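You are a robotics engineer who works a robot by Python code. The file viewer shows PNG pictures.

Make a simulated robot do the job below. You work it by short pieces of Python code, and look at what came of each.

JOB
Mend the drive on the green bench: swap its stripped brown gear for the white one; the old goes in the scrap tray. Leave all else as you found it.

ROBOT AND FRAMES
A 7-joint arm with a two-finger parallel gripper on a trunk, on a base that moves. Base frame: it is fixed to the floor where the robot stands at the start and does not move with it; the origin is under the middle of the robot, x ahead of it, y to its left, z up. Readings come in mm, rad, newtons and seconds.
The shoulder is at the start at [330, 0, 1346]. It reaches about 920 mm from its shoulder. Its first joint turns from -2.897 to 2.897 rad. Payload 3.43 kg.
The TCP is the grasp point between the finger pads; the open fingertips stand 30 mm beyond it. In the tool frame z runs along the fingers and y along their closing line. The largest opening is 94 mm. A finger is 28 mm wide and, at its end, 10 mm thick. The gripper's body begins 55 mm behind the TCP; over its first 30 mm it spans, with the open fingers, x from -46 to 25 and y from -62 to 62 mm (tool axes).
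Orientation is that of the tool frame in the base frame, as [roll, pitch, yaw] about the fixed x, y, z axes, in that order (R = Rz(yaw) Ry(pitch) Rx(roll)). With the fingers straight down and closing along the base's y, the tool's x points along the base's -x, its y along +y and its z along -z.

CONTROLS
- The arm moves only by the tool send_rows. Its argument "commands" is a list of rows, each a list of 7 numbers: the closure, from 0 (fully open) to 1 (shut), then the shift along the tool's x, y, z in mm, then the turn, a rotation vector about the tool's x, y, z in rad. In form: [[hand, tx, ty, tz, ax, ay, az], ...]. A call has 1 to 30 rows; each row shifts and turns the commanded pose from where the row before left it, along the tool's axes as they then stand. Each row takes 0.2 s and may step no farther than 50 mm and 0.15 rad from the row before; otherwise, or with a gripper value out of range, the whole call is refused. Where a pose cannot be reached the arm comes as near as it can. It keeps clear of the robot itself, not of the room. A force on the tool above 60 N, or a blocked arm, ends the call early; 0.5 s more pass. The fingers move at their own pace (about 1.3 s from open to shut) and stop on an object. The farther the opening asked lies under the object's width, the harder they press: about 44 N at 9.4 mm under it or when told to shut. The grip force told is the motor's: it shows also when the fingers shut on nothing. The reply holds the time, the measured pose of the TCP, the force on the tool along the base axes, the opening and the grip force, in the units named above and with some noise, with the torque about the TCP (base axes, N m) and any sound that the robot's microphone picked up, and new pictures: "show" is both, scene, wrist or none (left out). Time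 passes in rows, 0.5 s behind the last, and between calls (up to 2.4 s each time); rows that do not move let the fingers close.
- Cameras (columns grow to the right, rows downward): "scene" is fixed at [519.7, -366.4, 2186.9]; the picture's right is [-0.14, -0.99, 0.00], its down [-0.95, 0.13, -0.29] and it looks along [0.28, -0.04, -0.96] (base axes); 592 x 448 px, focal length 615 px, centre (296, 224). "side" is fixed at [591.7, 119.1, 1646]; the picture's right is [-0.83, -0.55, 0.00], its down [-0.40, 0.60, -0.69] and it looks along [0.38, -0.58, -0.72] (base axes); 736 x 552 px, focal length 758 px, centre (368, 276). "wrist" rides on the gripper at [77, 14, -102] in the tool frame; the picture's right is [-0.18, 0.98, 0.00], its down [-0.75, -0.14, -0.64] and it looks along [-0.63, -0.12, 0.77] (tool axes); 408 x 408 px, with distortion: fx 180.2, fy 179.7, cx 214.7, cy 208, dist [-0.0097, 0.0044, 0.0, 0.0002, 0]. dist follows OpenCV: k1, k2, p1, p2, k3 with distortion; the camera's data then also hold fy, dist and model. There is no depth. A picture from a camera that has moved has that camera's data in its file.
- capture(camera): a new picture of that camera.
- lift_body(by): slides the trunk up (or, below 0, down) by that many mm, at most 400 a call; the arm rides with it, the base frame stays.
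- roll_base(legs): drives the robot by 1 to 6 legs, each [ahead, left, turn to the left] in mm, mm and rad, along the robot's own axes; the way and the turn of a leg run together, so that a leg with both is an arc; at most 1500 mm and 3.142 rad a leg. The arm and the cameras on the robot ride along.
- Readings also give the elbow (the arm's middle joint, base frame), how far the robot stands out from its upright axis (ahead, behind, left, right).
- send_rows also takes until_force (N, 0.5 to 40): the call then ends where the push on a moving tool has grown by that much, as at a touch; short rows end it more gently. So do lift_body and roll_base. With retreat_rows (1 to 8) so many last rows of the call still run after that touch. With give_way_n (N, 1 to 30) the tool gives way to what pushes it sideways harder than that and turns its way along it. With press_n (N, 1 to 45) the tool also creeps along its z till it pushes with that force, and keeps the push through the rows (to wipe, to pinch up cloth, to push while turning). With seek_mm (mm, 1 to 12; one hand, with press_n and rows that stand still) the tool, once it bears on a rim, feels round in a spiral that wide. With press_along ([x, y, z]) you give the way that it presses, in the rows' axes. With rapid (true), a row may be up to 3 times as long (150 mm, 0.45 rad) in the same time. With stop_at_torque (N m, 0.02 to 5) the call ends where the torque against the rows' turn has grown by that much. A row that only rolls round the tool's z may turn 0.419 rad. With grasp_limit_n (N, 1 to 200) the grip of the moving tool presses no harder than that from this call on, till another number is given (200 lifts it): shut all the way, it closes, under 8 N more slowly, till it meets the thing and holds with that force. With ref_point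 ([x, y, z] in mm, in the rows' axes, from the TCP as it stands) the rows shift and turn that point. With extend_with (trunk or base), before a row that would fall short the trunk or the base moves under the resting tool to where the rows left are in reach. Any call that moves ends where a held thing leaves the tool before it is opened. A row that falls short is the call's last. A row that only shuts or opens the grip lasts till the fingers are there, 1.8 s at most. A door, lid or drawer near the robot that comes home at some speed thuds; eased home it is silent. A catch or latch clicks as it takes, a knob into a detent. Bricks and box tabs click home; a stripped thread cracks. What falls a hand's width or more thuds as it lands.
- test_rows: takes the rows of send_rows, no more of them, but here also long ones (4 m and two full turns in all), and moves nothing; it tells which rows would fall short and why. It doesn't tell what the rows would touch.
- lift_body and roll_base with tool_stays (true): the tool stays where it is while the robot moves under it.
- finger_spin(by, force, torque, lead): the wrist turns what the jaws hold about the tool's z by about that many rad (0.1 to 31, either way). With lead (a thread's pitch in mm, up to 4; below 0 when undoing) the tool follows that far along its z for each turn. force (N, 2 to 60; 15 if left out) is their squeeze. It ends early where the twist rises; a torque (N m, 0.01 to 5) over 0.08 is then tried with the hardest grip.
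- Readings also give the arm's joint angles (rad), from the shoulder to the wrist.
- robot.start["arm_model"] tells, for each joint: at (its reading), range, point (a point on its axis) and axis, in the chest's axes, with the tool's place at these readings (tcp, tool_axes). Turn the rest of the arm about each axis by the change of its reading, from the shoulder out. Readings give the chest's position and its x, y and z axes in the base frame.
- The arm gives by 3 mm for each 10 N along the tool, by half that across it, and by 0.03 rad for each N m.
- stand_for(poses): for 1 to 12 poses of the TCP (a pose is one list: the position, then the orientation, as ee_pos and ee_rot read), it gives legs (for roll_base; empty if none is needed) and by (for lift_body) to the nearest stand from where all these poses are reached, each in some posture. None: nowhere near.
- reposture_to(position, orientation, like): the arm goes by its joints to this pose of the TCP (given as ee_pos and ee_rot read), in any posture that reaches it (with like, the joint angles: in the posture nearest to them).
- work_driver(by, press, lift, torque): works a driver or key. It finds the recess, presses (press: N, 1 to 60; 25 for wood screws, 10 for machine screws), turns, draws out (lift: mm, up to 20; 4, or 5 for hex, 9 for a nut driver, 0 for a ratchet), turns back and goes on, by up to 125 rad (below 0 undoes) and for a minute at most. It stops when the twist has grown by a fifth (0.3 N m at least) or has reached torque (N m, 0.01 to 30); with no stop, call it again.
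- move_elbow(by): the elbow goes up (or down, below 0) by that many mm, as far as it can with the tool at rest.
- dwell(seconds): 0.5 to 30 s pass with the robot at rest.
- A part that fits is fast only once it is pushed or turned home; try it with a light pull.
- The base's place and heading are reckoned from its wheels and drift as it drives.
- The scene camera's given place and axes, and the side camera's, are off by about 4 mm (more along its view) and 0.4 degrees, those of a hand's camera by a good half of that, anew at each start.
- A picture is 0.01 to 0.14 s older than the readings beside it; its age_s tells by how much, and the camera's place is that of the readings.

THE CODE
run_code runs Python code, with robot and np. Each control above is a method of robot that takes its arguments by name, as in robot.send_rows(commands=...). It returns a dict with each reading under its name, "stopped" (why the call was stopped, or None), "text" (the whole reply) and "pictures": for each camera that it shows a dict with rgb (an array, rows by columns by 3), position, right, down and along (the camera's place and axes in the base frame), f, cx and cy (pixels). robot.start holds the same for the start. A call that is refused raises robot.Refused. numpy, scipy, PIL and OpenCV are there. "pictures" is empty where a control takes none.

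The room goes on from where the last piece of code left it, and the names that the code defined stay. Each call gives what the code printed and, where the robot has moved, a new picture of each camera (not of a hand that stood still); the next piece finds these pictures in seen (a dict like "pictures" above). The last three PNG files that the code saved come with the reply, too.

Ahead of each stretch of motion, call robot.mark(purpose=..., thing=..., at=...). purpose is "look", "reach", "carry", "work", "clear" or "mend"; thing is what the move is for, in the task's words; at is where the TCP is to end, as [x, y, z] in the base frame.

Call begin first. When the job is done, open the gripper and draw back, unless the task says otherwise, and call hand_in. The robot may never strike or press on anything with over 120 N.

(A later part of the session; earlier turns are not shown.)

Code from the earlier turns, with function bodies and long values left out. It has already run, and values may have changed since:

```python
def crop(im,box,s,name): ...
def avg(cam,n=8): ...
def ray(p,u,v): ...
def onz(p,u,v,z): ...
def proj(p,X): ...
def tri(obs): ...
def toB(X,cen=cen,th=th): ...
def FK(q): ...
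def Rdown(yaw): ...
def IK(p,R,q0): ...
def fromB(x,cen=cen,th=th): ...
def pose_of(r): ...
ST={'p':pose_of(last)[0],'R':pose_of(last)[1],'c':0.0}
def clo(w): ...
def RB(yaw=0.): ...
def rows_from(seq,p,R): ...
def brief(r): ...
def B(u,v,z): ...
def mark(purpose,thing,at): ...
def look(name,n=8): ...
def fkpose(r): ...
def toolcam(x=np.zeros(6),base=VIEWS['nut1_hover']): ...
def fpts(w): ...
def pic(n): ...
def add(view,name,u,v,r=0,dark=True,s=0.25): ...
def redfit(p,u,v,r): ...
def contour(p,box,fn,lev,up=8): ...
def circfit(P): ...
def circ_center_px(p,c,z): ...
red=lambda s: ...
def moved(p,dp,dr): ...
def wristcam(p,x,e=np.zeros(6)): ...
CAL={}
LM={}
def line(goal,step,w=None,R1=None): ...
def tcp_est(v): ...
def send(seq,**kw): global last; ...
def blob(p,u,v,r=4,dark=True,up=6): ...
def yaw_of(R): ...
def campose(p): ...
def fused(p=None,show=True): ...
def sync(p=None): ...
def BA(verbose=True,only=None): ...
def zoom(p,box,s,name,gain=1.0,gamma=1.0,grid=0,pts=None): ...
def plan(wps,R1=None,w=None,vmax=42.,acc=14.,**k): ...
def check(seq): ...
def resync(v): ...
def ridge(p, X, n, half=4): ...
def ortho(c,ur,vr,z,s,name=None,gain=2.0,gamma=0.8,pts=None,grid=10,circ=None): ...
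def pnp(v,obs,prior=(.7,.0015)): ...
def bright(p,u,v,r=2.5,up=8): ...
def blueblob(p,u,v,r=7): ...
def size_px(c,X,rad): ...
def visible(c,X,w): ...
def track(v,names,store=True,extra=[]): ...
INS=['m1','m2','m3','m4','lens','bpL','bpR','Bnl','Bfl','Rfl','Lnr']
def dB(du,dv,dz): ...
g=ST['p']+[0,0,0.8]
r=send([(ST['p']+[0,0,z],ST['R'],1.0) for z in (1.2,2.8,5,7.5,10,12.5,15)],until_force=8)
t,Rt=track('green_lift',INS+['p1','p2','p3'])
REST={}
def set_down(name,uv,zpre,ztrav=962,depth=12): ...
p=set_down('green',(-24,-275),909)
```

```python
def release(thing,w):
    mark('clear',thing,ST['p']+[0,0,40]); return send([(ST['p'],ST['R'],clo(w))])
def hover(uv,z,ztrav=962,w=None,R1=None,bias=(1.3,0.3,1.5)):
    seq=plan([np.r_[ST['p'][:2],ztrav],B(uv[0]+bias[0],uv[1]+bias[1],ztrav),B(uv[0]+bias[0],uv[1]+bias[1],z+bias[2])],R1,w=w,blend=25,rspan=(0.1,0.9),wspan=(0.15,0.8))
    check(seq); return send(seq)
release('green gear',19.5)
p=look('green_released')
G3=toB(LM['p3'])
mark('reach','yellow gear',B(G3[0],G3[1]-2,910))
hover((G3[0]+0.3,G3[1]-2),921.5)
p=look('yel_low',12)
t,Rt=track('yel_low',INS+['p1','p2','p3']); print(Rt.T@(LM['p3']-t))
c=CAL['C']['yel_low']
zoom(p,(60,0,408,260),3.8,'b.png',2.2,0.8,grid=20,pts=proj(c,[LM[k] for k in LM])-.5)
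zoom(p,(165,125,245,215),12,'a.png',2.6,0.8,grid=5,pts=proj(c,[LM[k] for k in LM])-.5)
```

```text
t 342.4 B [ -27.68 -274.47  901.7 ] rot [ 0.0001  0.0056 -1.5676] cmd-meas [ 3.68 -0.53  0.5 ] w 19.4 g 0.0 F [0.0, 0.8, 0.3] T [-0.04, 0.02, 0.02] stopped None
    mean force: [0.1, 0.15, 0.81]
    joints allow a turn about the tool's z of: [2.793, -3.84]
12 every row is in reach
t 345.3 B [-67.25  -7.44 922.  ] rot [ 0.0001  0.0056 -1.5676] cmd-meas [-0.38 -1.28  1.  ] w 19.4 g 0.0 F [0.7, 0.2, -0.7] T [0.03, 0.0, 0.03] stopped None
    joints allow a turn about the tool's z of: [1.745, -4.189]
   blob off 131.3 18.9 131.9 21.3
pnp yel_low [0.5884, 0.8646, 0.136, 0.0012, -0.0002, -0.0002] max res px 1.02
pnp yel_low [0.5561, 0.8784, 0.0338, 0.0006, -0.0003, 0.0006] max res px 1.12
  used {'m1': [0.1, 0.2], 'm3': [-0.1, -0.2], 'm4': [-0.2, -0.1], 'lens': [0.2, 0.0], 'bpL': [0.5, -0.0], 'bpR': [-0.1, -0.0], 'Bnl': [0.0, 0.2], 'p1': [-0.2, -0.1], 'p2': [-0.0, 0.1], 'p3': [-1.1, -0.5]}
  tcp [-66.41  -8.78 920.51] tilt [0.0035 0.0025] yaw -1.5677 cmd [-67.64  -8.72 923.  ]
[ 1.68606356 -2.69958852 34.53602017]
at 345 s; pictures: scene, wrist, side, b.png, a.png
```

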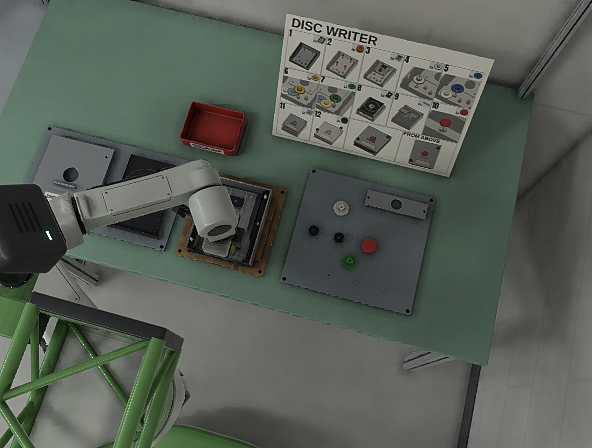

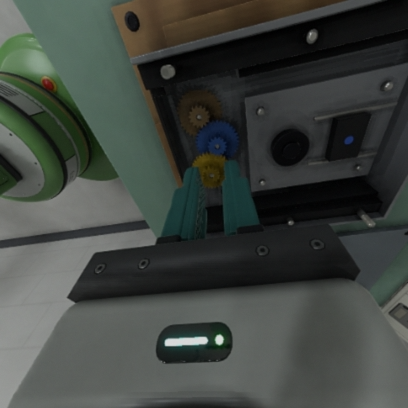

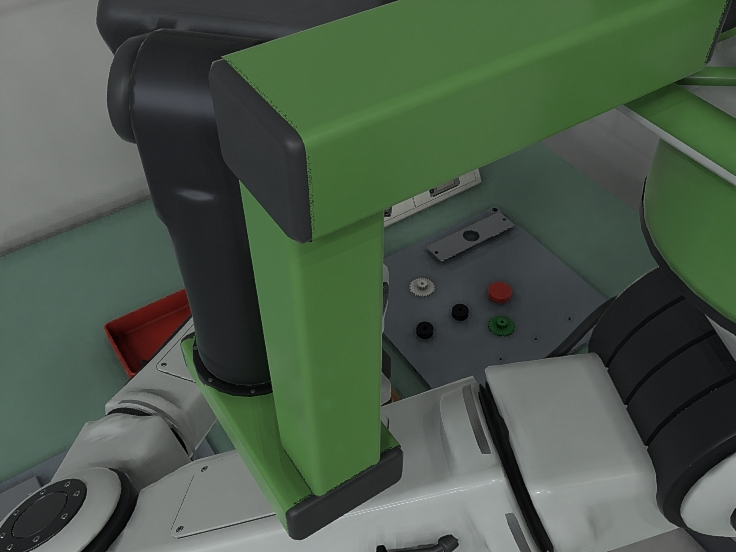

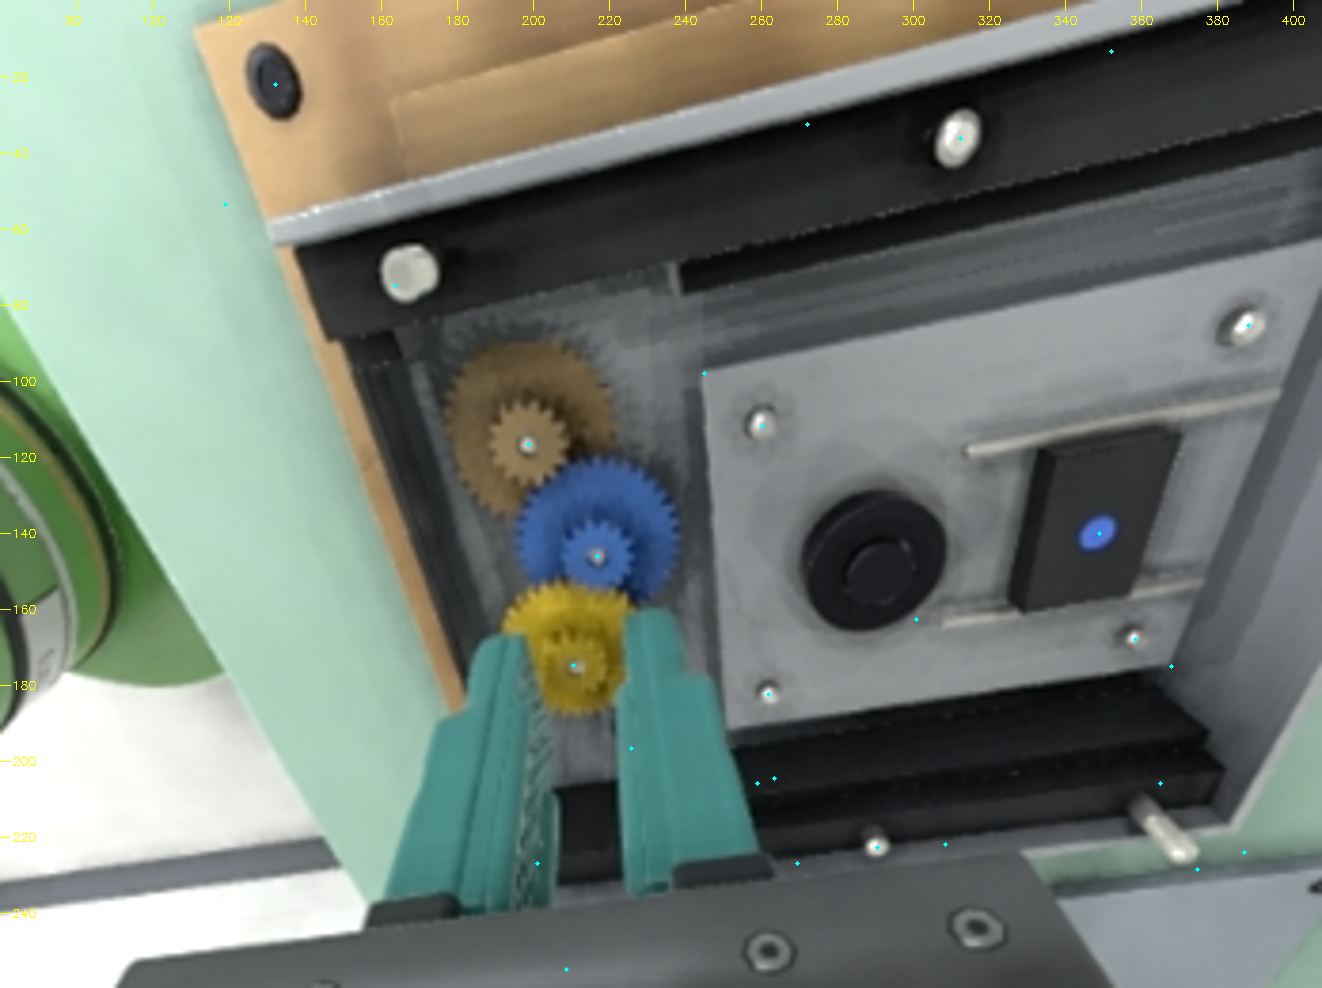

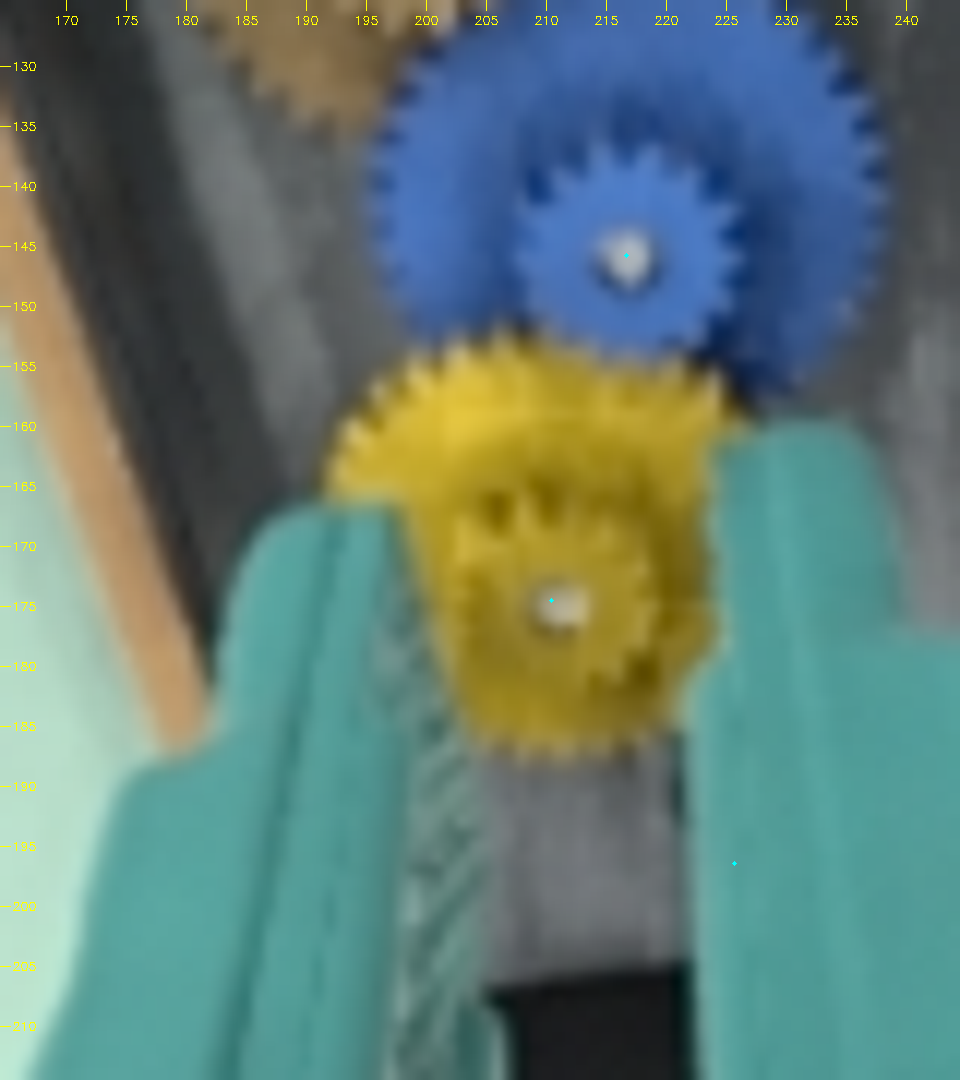

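```python
add('yel_low','p3',211.0,175.0,s=.4)
def descend(du,dv,dz,uf=3,first=3.0):
    a=ST['p'].copy(); n=max(3,int(np.ceil((abs(dz)-first)/2.2)))
    seq=[(a+dB(du*0.6,dv*0.6,-first*0.4),ST['R'],ST['c']),(a+dB(du,dv,-first),ST['R'],ST['c'])]
    seq+=[(a+dB(du,dv,-first+(dz+first)*i/n),ST['R'],ST['c']) for i in range(1,n+1)]
    return send(seq,until_force=uf)
r=descend(-2.2,0,-10.3)
p=look('yel_pre',12)
t,Rt=track('yel_pre',INS+['p1','p2']); print(Rt.T@(LM['p3']-t))
zoom(p,(165,125,245,215),12,'a.png',2.6,0.8,grid=5,pts=proj(CAL['C']['yel_pre'],[LM[k] for k in LM])-.5)
```

```text
t 346.9 B [-70.47  -9.33 911.  ] rot [ 0.001   0.0035 -1.5677] cmd-meas [0.64 0.61 1.7 ] w 19.4 g 0.1 F [-0.1, 0.8, 0.4] T [-0.02, -0.02, 0.02] stopped None
    joints allow a turn about the tool's z of: [1.745, -4.189]
pnp yel_pre [0.4323, -0.0641, 0.9052, 0.0001, 0.0003, 0.0011] max res px 0.84
pnp yel_pre [0.4391, -0.0353, 0.9408, -0.0001, 0.0004, 0.001] max res px 0.84
  used {'m1': [-0.3, 0.3], 'm4': [-0.8, -0.1], 'lens': [0.2, -0.1], 'bpL': [0.6, -0.2], 'Bnl': [0.0, 0.2], 'p1': [-0.5, -0.2], 'p2': [-0.1, 0.1]}
  tcp [-69.41  -9.35 910.68] tilt [0.0028 0.0029] yaw -1.5681 cmd [-69.84  -8.72 912.7 ]
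[ 2.28715778  0.27189002 24.68943785]
at 347 s; pictures: scene, wrist, side, a.png
```

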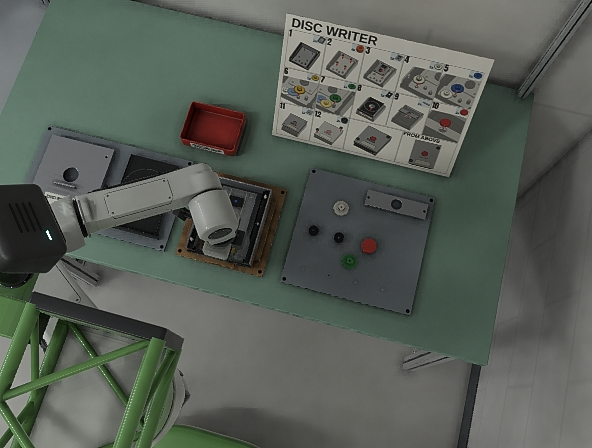

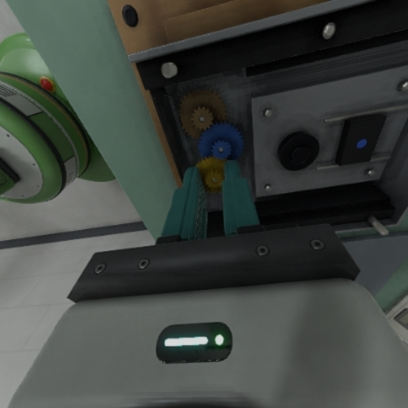

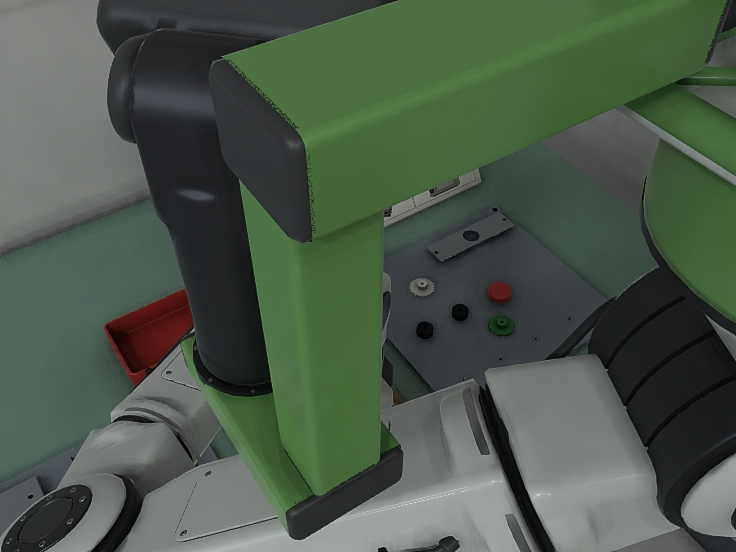

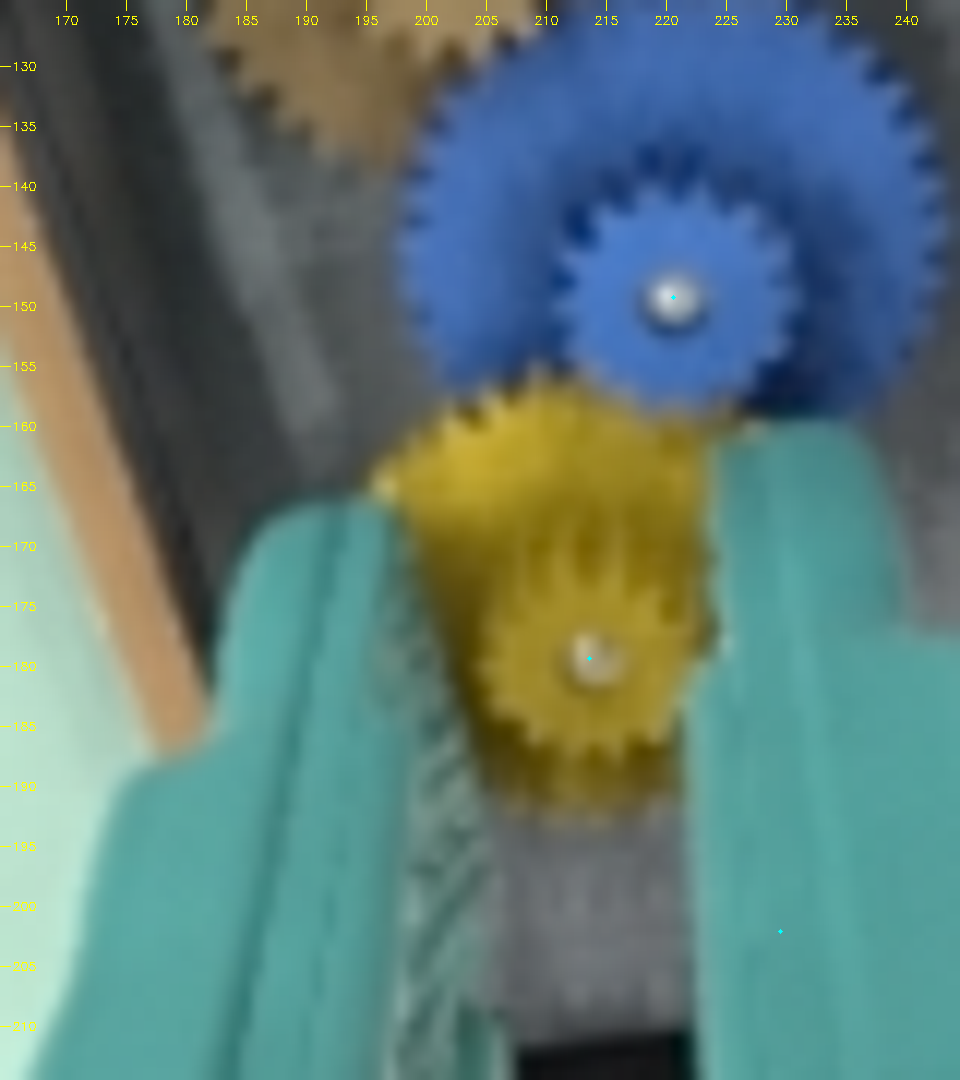

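```python
def grip_lift(name,thing,at,post,others):
    r=send([(ST['p'],ST['R'],1.0)],grasp_limit_n=22)
    p=look(name+'_grip',12); t,Rt=track(name+'_grip',INS+others); print('post in tool',(Rt.T@(LM[post]-t)).round(2))
    assert 11<r['width']<14.5
    mark('carry',thing,at)
    r=send([(ST['p']+[0,0,z],ST['R'],1.0) for z in (1.2,2.8,5,7.5,10,12.5,15)],until_force=8)
    p=look(name+'_lift',12); t,Rt=track(name+'_lift',INS+others); print('post in tool',(Rt.T@(LM[post]-t)).round(2))
    assert not r['stopped'] and 11<r['width']<14.5
    return p
p=grip_lift('yel','yellow gear',B(-25,-225,901),'p3',['p1','p2'])
zoom(p,(165,125,245,215),10,'a.png',2.6,0.8,grid=5)
p=set_down('yel',(-24,-225),909)
zoom(p,(165,125,245,215),10,'b.png',2.6,0.8,grid=5)
```

```text
t 348.0 B [-69.87  -8.97 912.2 ] rot [ 0.001   0.0035 -1.5677] cmd-meas [0.03 0.25 0.5 ] w 12.5 g 22.4 F [1.7, -0.9, 0.5] T [0.0, -0.03, -0.01] stopped None
    mean force: [0.02, -0.17, 0.39]
    joints allow a turn about the tool's z of: [1.745, -4.189]
pnp yel_grip [-0.1323, 0.2688, 0.1262, -0.0001, 0.0003, -0.0004] max res px 0.65
pnp yel_grip [-0.1308, 0.2714, 0.1356, -0.0001, 0.0003, -0.0004] max res px 0.65
  used {'m1': [-0.0, 0.1], 'm2': [-0.2, -0.5], 'm4': [-0.3, -0.0], 'lens': [0.0, 0.0], 'bpL': [0.6, -0.3], 'Bnl': [0.2, 0.2], 'p1': [-0.5, -0.2], 'p2': [-0.6, 0.4]}
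  tcp [-69.28  -9.33 911.16] tilt [ 0.0039 -0.0002] yaw -1.5669 cmd [-69.84  -8.72 912.7 ]
post in tool [ 2.21  0.09 25.18]
t 349.8 B [-70.91  -8.54 928.  ] rot [ 0.001   0.0035 -1.5677] cmd-meas [ 1.08 -0.18 -0.3 ] w 12.5 g 22.0 F [0.5, 0.6, 0.8] T [0.03, -0.01, 0.0] stopped None
    joints allow a turn about the tool's z of: [1.571, -4.189]
pnp yel_lift [0.4699, -0.0613, 0.4563, 0.0003, -0.0004, 0.0018] max res px 0.66
pnp yel_lift [0.4877, -0.0413, 0.4451, 0.0002, -0.0003, 0.0018] max res px 0.66
  used {'m1': [0.4, 0.5], 'm2': [0.1, -0.5], 'm3': [0.3, 0.0], 'm4': [-0.5, 0.0], 'lens': [0.1, -0.2], 'bpL': [0.3, -0.1], 'bpR': [0.0, -0.1], 'Bnl': [-0.0, 0.2], 'p1': [-0.3, -0.1], 'p2': [-0.7, -0.0]}
  tcp [-69.13  -9.21 927.  ] tilt [0.004  0.0005] yaw -1.5679 cmd [-69.84  -8.72 927.7 ]
post in tool [ 2.05 -0.02 41.02]
11 every row is in reach
t 352.5 B [ -26.96 -224.59  908.8 ] rot [ 0.0001  0.0056 -1.5676] cmd-meas [ 2.96 -0.41  0.2 ] w 12.5 g 22.0 F [-0.4, -0.1, 0.6] T [0.01, -0.02, -0.04] stopped None
    joints allow a turn about the tool's z of: [2.793, -3.84]
t 354.3 B [ -25.97 -224.61  902.9 ] rot [ 0.0001  0.0056 -1.5676] cmd-meas [ 1.97 -0.39  0.  ] w 12.5 g 22.1 F [-0.8, -0.8, 1.7] T [-0.01, -0.02, 0.01] stopped stopped in row 7: the force on the tool changed by as much as was asked; the commanded pose now lies on the row's line, as far along as the tool got
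    joints allow a turn about the tool's z of: [2.793, -3.84]
    stopped in row 7: the force on the tool changed by as much as was asked; the commanded pose now lies on the row's line, as far along as the tool got
   cam [ -25.19 -225.89  901.4 ] [ 0.003   0.0023 -0.    ] yaw -1.5677
   ee [ -25.97 -224.61  902.9 ] [0.0036 0.0035 0.    ] yaw -1.5677
   fk [ -26.03 -225.21  903.3 ] [ 0.0033  0.0016 -0.0016] yaw -1.5677
   cmd [ -24.  -225.   902.9] [ 0.     -0.      0.0009] yaw -1.5677
at 354 s; pictures: scene, wrist, side, a.png, b.png
```

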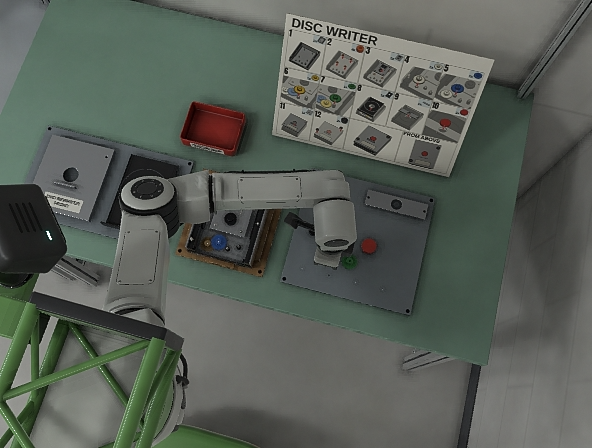

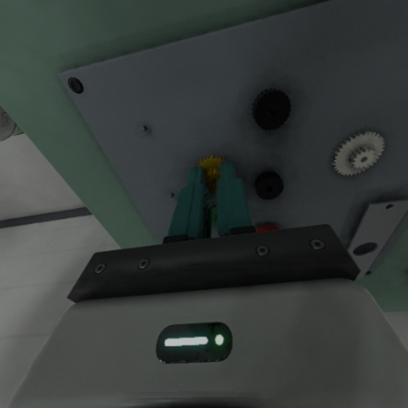

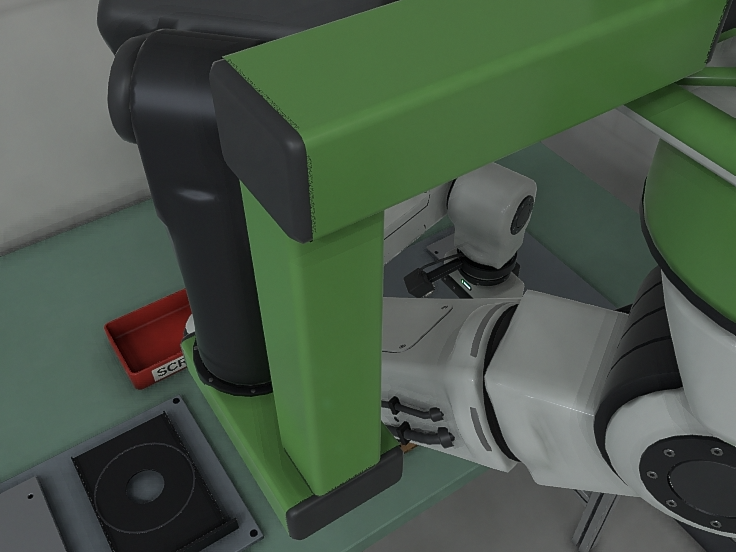

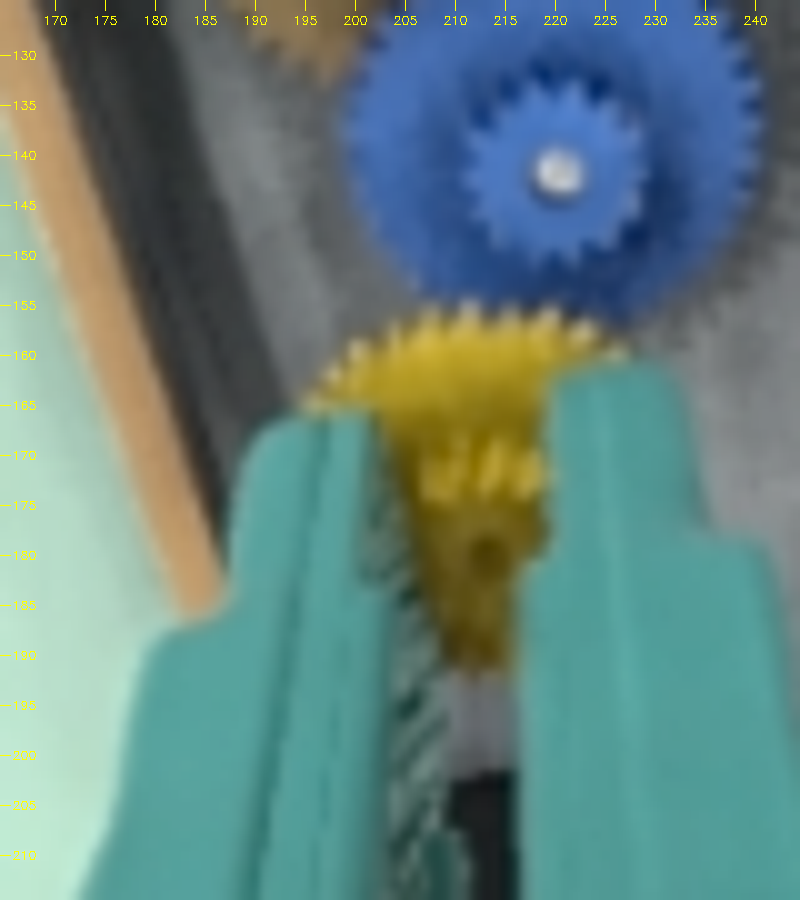

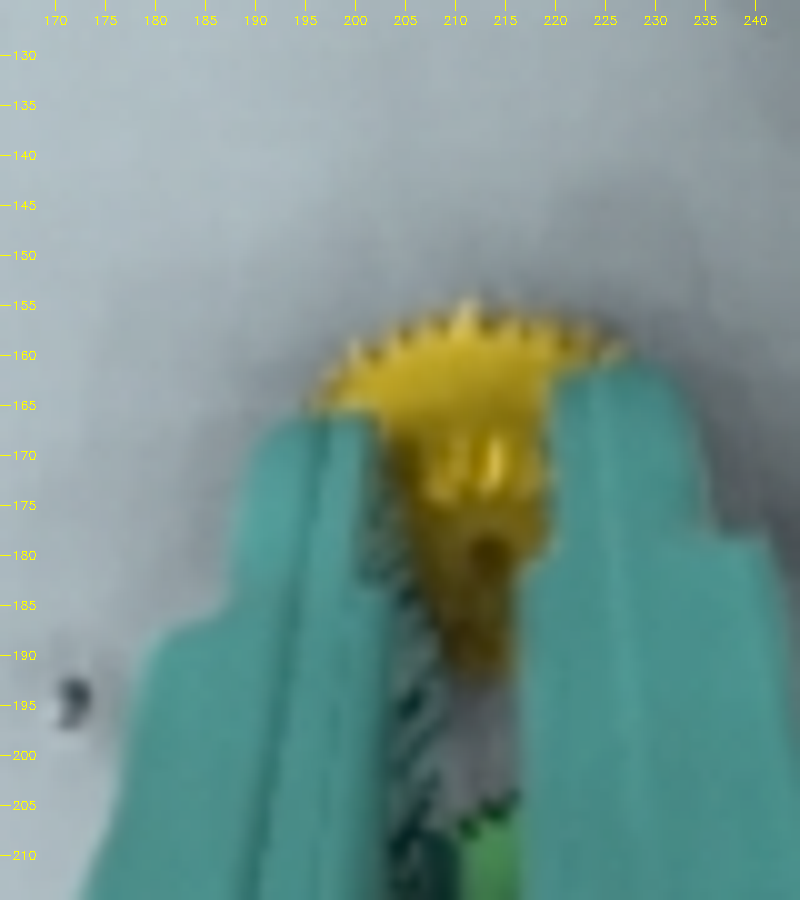

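```python
release('yellow gear',19.5)
p=look('yel_released')
G2=toB(LM['p2'])
mark('reach','blue gear',B(G2[0],G2[1]-2,907))
hover((G2[0],G2[1]-2),918,bias=(-0.7,0.3,1.8))
p=look('blue_low',12)
t,Rt=track('blue_low',INS+['p1','p2']); off=Rt.T@(LM['p2']-t); print(off)
c=CAL['C']['blue_low']
zoom(p,(165,125,245,215),12,'a.png',2.6,0.8,grid=5,pts=proj(c,[LM[k] for k in LM])-.5)
```

```text
t 355.1 B [ -25.79 -224.53  902.5 ] rot [ 0.0001  0.0056 -1.5676] cmd-meas [ 1.79 -0.47  0.4 ] w 19.6 g 0.0 F [0.2, -0.3, 0.1] T [0.01, 0.02, -0.02] stopped None
    mean force: [0.03, 0.14, 0.41]
    joints allow a turn about the tool's z of: [2.793, -3.84]
11 every row is in reach
t 357.7 B [-61.79  14.92 921.3 ] rot [ 0.0001  0.0056 -1.5676] cmd-meas [ 1.34 -1.2  -1.5 ] w 19.6 g 0.0 F [0.6, 0.0, -0.1] T [-0.03, 0.0, -0.01] stopped None
    joints allow a turn about the tool's z of: [1.745, -4.189]
pnp blue_low [-0.0815, 0.4368, 0.6163, 0.0009, 0.0005, -0.0003] max res px 0.99
pnp blue_low [-0.0833, 0.4374, 0.6245, 0.0009, 0.0006, -0.0003] max res px 0.99
  used {'m1': [0.5, 0.6], 'm3': [0.5, -0.1], 'm4': [-1.0, -0.3], 'lens': [-0.1, -0.0], 'bpL': [0.4, -0.2], 'Bnl': [0.0, 0.1], 'p1': [-0.5, -0.2], 'p2': [-0.5, 0.1]}
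  tcp [-60.43  14.03 919.88] tilt [0.0037 0.0022] yaw -1.5682 cmd [-60.45  13.73 919.8 ]
[ 1.30170134  0.80672948 37.38149617]
at 358 s; pictures: scene, wrist, side, a.png
```

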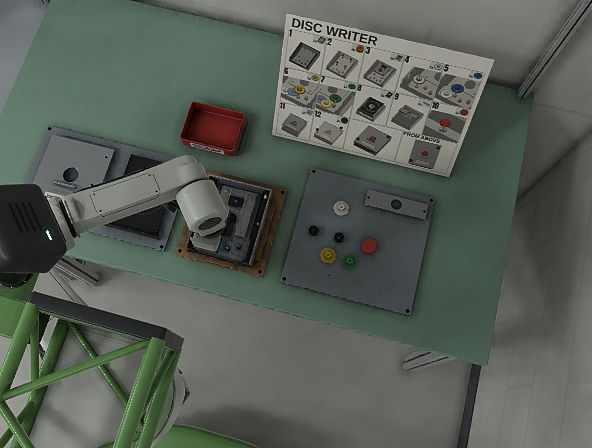

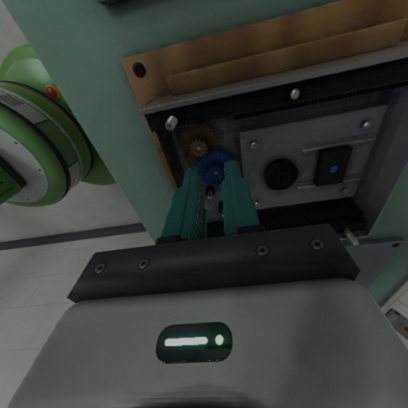

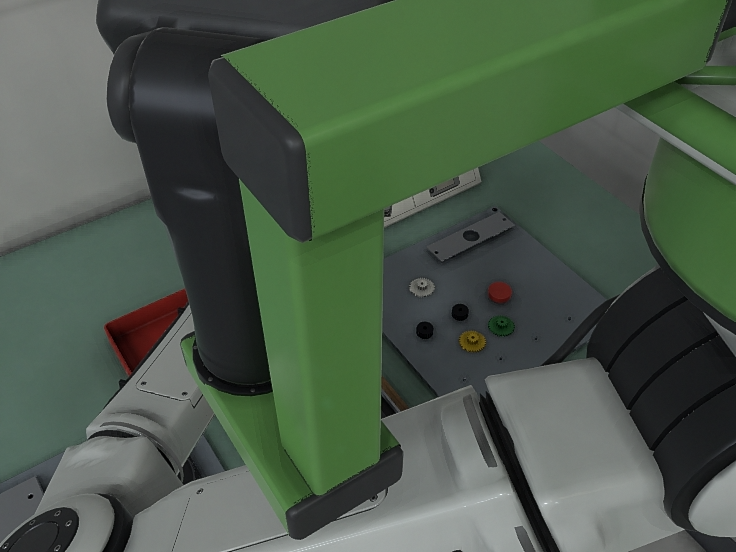

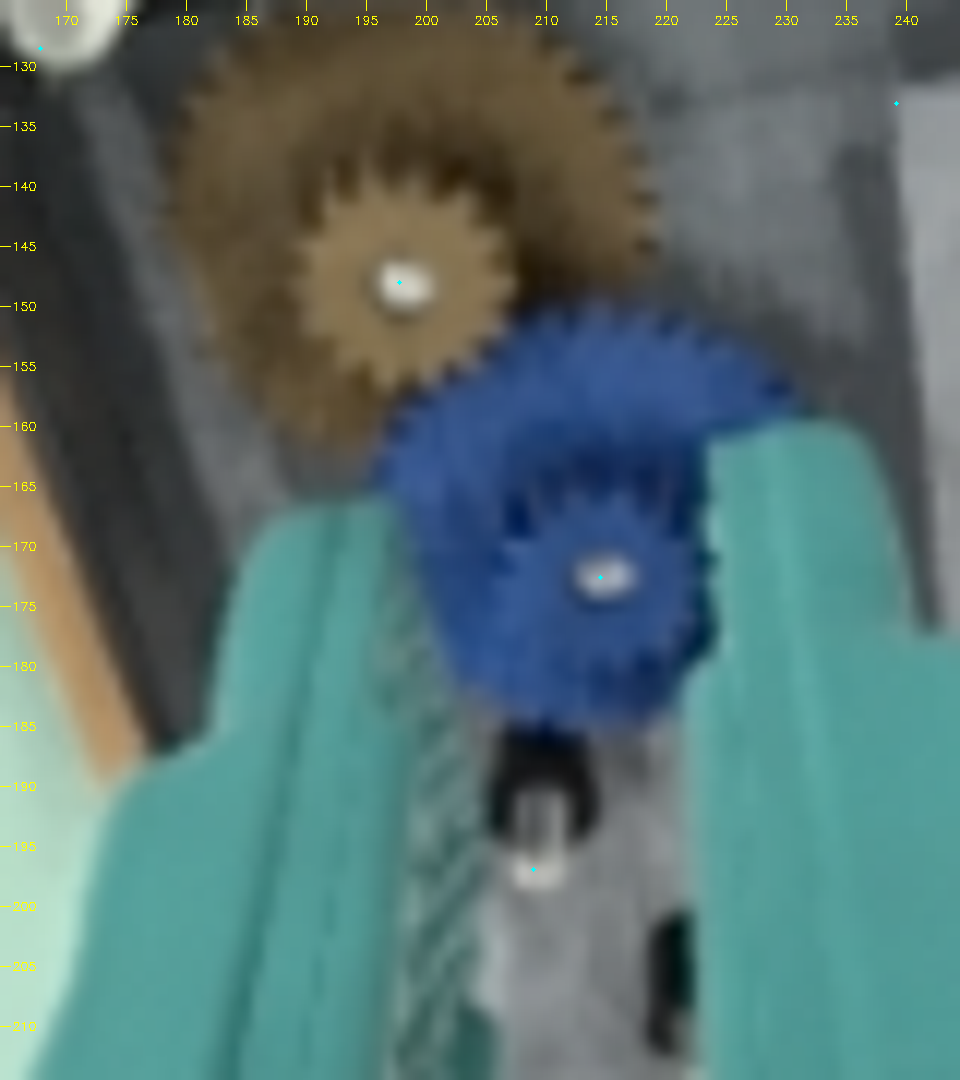

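```python
r=descend(1.1,-0.6,-13.0)
p=look('blue_pre',12)
t,Rt=track('blue_pre',INS+['p1','p2']); off=Rt.T@(LM['p2']-t); print(off)
zoom(p,(165,125,245,215),10,'a.png',2.6,0.8,grid=5,pts=proj(CAL['C']['blue_pre'],[LM[k] for k in LM])-.5)
if not r['stopped'] and abs(off[1])<1.0 and 23<off[2]<26:
    p=grip_lift('blue','blue gear',B(-25,-175,901),'p2',['p1'])
    zoom(p,(165,125,245,215),10,'b.png',2.6,0.8,grid=5)
    p=set_down('blue',(-24,-175),909)
    zoom(p,(165,125,245,215),10,'c.png',2.6,0.8,grid=5)
```

```text
t 359.4 B [-58.82  12.49 909.  ] rot [ 0.0001  0.0056 -1.5676] cmd-meas [-0.53  0.64 -2.2 ] w 19.6 g 0.0 F [-0.6, -0.4, 0.5] T [-0.03, 0.03, -0.02] stopped None
    joints allow a turn about the tool's z of: [1.92, -4.363]
pnp blue_pre [0.616, -0.411, 0.757, -0.0001, -0.0004, 0.0002] max res px 0.51
pnp blue_pre [0.6178, -0.4125, 0.7469, -0.0001, -0.0004, 0.0002] max res px 0.51
  used {'m1': [-0.2, 0.3], 'm3': [0.4, 0.1], 'm4': [-0.5, -0.4], 'lens': [0.0, 0.0], 'bpL': [0.3, -0.1], 'Bnl': [0.1, 0.1], 'p1': [-0.3, -0.0], 'p2': [-0.2, -0.2]}
  tcp [-58.26  12.09 906.95] tilt [0.0041 0.004 ] yaw -1.568 cmd [-59.35  13.13 906.8 ]
[ 3.29109697 -1.34885302 24.46458857]
at 359 s; pictures: scene, wrist, side, a.png
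```

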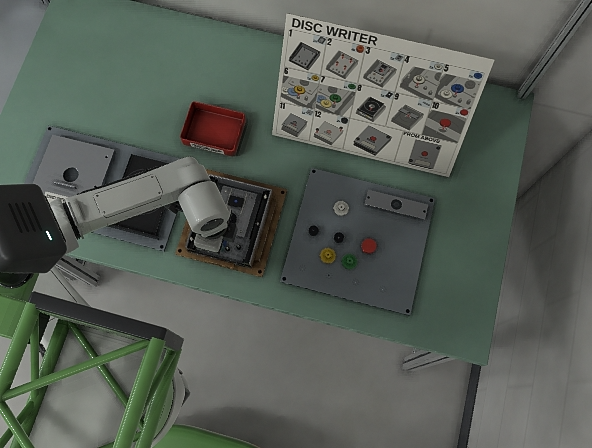

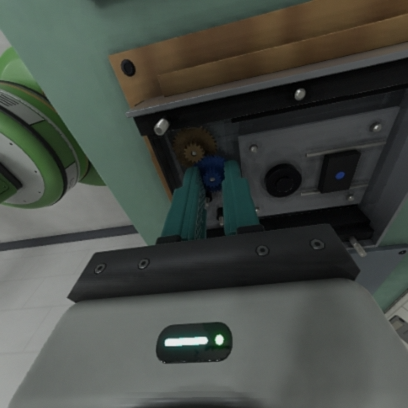

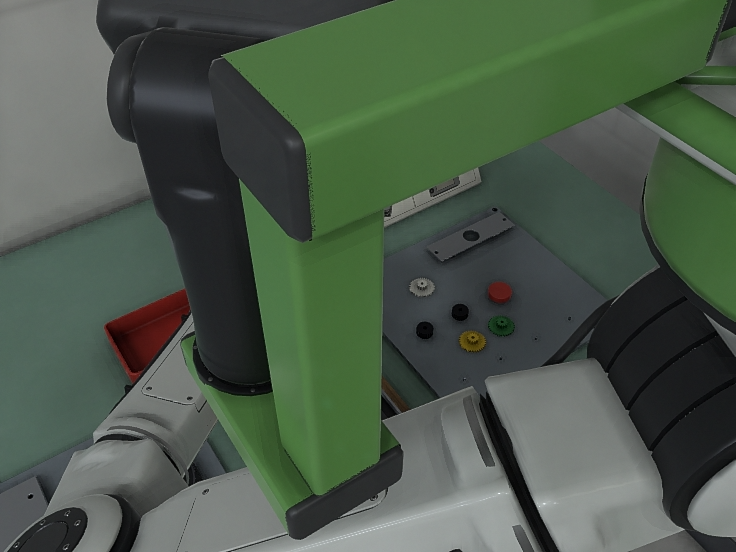

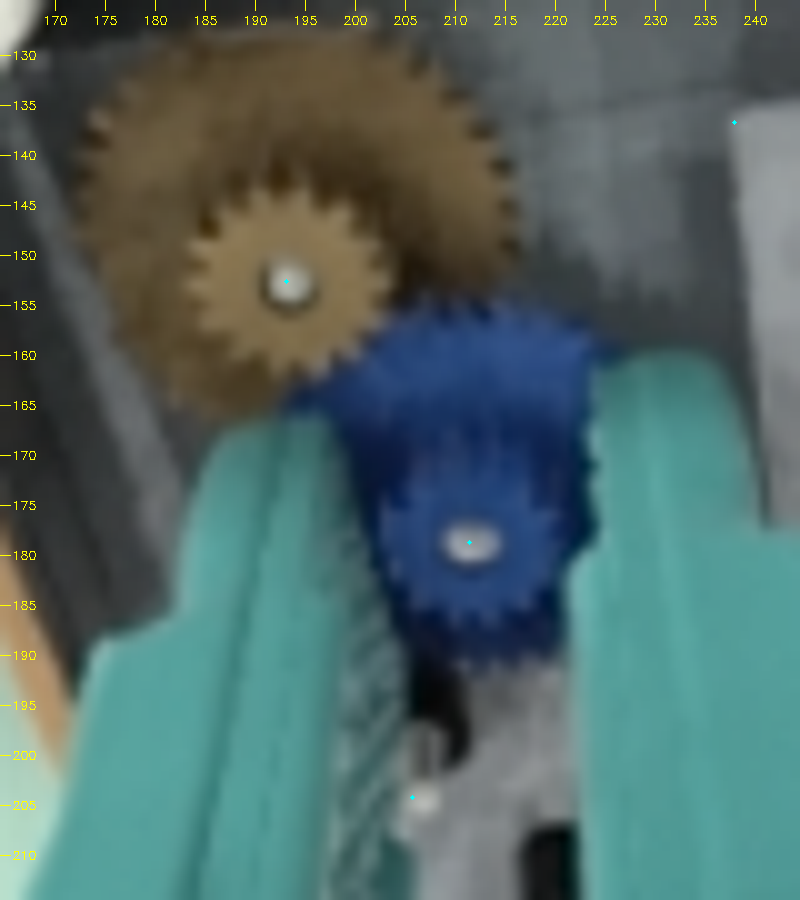

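```python
def grip_lift(name,thing,at,post,others,shift=(0,0,0)):
    g=ST['p']+dB(*shift)
    r=send([(g,ST['R'],1.0)]+([(g,ST['R'],1.0)] if any(shift) else []),grasp_limit_n=22)
    p=look(name+'_grip',12); t,Rt=track(name+'_grip',INS+others); print('post in tool',(Rt.T@(LM[post]-t)).round(2))
    assert 11<r['width']<14.5
    mark('carry',thing,at)
    r=send([(ST['p']+[0,0,z],ST['R'],1.0) for z in (1.2,2.8,5,7.5,10,12.5,15)],until_force=8)
    p=look(name+'_lift',12); t,Rt=track(name+'_lift',INS+others); print('post in tool',(Rt.T@(LM[post]-t)).round(2))
    assert not r['stopped'] and 11<r['width']<14.5
    return p
p=grip_lift('blue','blue gear',B(-25,-175,901),'p2',['p1'],shift=(-1.2,0.7,0))
zoom(p,(165,125,245,215),10,'b.png',2.6,0.8,grid=5)
p=set_down('blue',(-24,-175),909)
zoom(p,(165,125,245,215),10,'c.png',2.6,0.8,grid=5)
```

```text
t 360.5 B [-61.09  14.79 908.  ] rot [ 0.001   0.0035 -1.5677] cmd-meas [ 0.53 -0.96 -1.2 ] w 12.5 g 18.8 F [2.3, -0.4, 1.1] T [-0.02, -0.08, -0.02] stopped None
    joints allow a turn about the tool's z of: [1.92, -4.363]
pnp blue_grip [-0.1695, -0.1502, 0.8397, 0.0003, 0.0005, 0.0004] max res px 0.7
pnp blue_grip [-0.1691, -0.1505, 0.8413, 0.0003, 0.0005, 0.0004] max res px 0.7
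  used {'m1': [0.6, 0.6], 'm3': [0.3, 0.1], 'm4': [-0.2, -0.4], 'lens': [-0.1, -0.1], 'bpL': [0.1, -0.1], 'Bnl': [-0.0, 0.1], 'p1': [-0.7, -0.3]}
  tcp [-59.77  13.48 907.01] tilt [0.0032 0.0018] yaw -1.5676 cmd [-60.55  13.83 906.8 ]
post in tool [ 1.89  0.09 24.51]
t 362.3 B [-59.97  12.65 922.  ] rot [ 0.0001  0.0056 -1.5676] cmd-meas [-0.58  1.17 -0.2 ] w 12.5 g 19.0 F [0.9, 0.4, -0.6] T [0.02, 0.0, 0.02] stopped None
    joints allow a turn about the tool's z of: [1.745, -4.189]
pnp blue_lift [0.2085, 0.4481, 0.7052, 0.0004, 0.0003, -0.0] max res px 0.61
pnp blue_lift [0.2017, 0.4512, 0.7221, 0.0004, 0.0003, -0.0] max res px 0.6
  used {'m1': [0.3, 0.4], 'm3': [0.4, -0.0], 'm4': [-0.5, 0.1], 'lens': [-0.1, -0.1], 'bpL': [0.4, -0.3], 'Bnl': [-0.0, 0.2], 'p1': [-0.6, -0.3]}
  tcp [-59.53  12.8  921.31] tilt [0.002  0.0029] yaw -1.5676 cmd [-60.55  13.83 921.8 ]
post in tool [ 2.6  -0.09 38.81]
10 every row is in reach
t 364.6 B [ -25.08 -173.58  906.2 ] rot [-0.0007  0.0076 -1.5676] cmd-meas [ 1.08 -1.42  2.8 ] w 12.5 g 19.2 F [0.7, -0.5, 0.6] T [0.0, -0.01, 0.03] stopped None
    joints allow a turn about the tool's z of: [2.793, -4.014]
t 366.6 B [ -25.45 -173.73  902.2 ] rot [-0.0007  0.0076 -1.5676] cmd-meas [ 1.45 -1.27  0.  ] w 12.5 g 19.3 F [-0.8, -0.5, 2.2] T [-0.01, 0.02, -0.01] stopped stopped in row 8: the force on the tool changed by as much as was asked; the commanded pose now lies on the row's line, as far along as the tool got
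    joints allow a turn about the tool's z of: [2.793, -4.014]
    stopped in row 8: the force on the tool changed by as much as was asked; the commanded pose now lies on the row's line, as far along as the tool got
   cam [ -24.91 -174.37  899.94] [ 0.0035  0.004  -0.    ] yaw -1.5663
   ee [ -25.45 -173.73  902.2 ] [ 0.0044  0.0053 -0.0014] yaw -1.5663
   fk [ -25.57 -175.06  901.47] [ 0.0027  0.0035 -0.0004] yaw -1.5663
   cmd [ -24.  -175.   902.2] [ 0.     -0.     -0.0005] yaw -1.5663
at 367 s; pictures: scene, wrist, side, b.png, c.png
```

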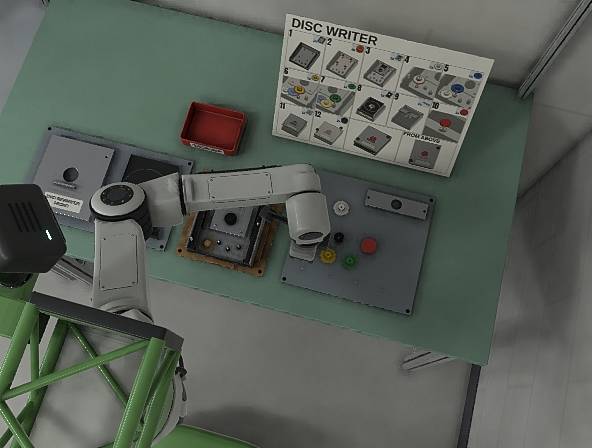

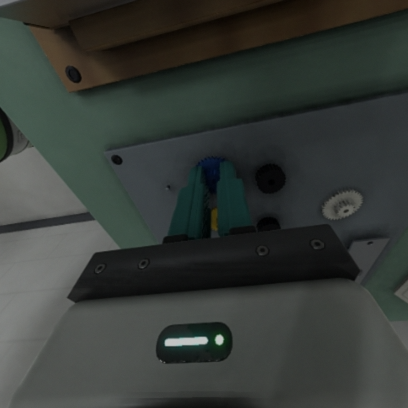

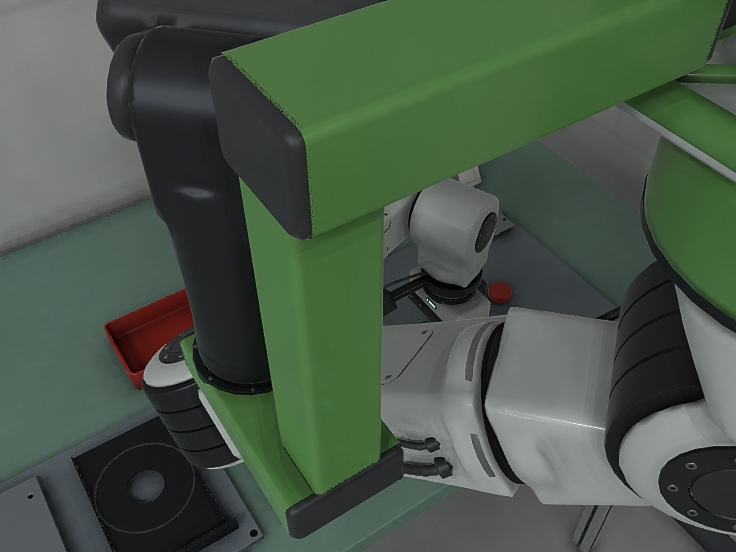

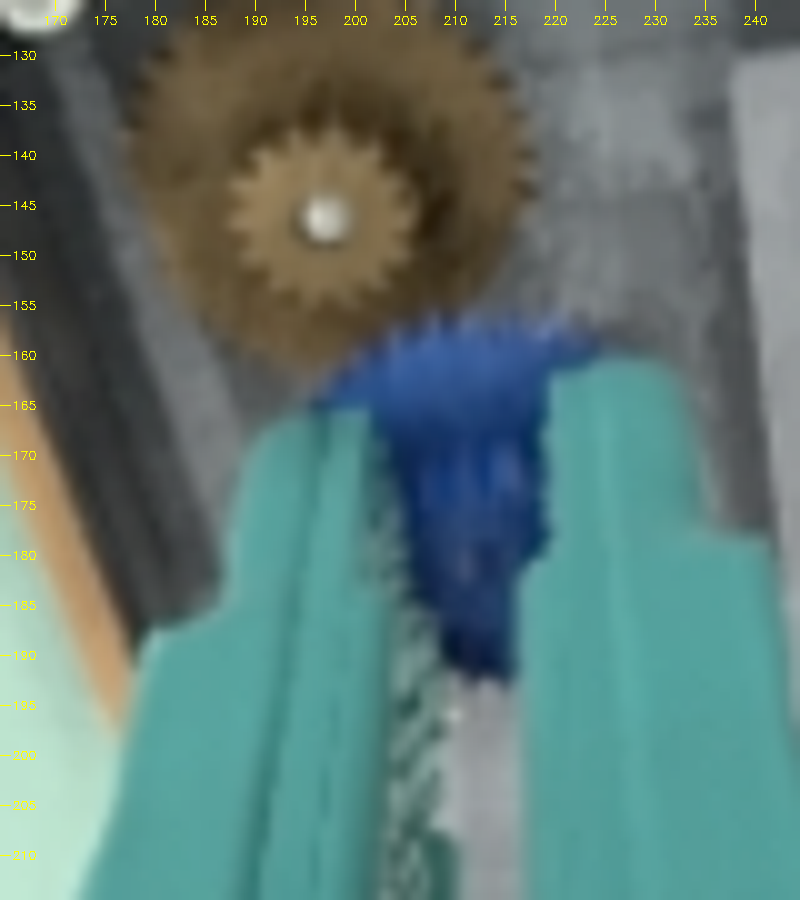

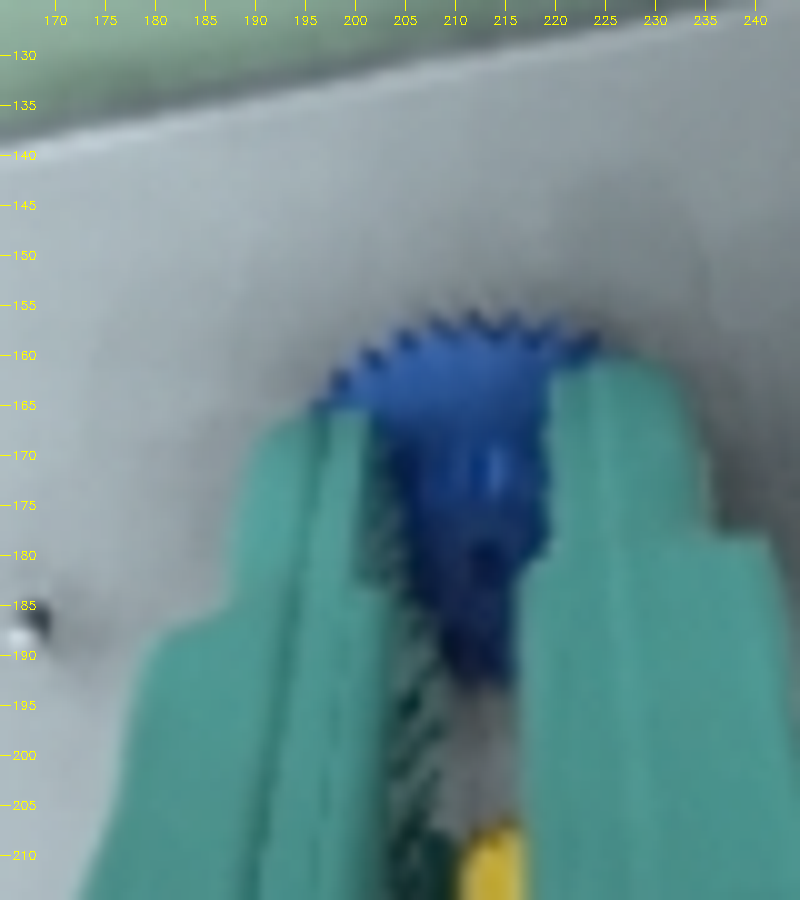

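```python
release('blue gear',19.5)
p=look('blue_released')
G1=toB(LM['p1'])
mark('reach','stripped brown gear',B(G1[0],G1[1]-2,903.5))
hover((G1[0],G1[1]-2),920,bias=(-0.5,0.8,0.8))
p=look('brown_low',12)
t,Rt=track('brown_low',INS+['p1']); off=Rt.T@(LM['p1']-t); print(off)
c=CAL['C']['brown_low']
zoom(p,(165,125,245,225),11,'a.png',2.6,0.8,grid=5,pts=proj(c,[LM[k] for k in LM])-.5)
S4=avg('scene',10); zoom(S4,(175,165,285,280),9,'b.png',2.0,0.8,grid=10)
```

```text
t 367.4 B [ -25.26 -173.65  901.8 ] rot [-0.0007  0.0076 -1.5676] cmd-meas [ 1.26 -1.35  0.4 ] w 19.5 g 0.1 F [0.5, 0.1, -0.5] T [-0.01, 0.01, 0.01] stopped None
    mean force: [0.24, 0.24, 0.69]
    joints allow a turn about the tool's z of: [2.793, -4.014]
11 every row is in reach
t 369.9 B [-70.47  38.4  921.4 ] rot [-0.0019  0.0047 -1.5677] cmd-meas [ 0.57 -1.44 -0.6 ] w 19.5 g 0.1 F [-0.1, 0.4, -0.7] T [0.01, 0.02, -0.03] stopped None
    joints allow a turn about the tool's z of: [1.571, -4.363]
   blob off 166.6 104.9 165.0 105.4
   blob off 139.6 32.5 137.8 33.9
pnp brown_low [1.4348, 0.1787, 0.9815, -0.0001, -0.0009, -0.0003] max res px 0.37
pnp brown_low [1.4572, -0.1686, 0.5119, -0.0006, -0.0006, 0.0008] max res px 0.69
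  used {'m1': [-0.1, 0.1], 'm3': [0.2, -0.2], 'm4': [-0.2, 0.1], 'lens': [0.0, 0.0], 'bpL': [0.5, -0.2], 'Bnl': [0.0, 0.2], 'Lnr': [0.0, 0.0], 'p1': [-0.7, -0.5]}
  tcp [-70.3   38.6  920.13] tilt [0.0029 0.0022] yaw -1.5672 cmd [-69.9   36.95 920.8 ]
[-0.51538409  1.02759308 41.10941034]
at 370 s; pictures: scene, wrist, side, a.png, b.png
```

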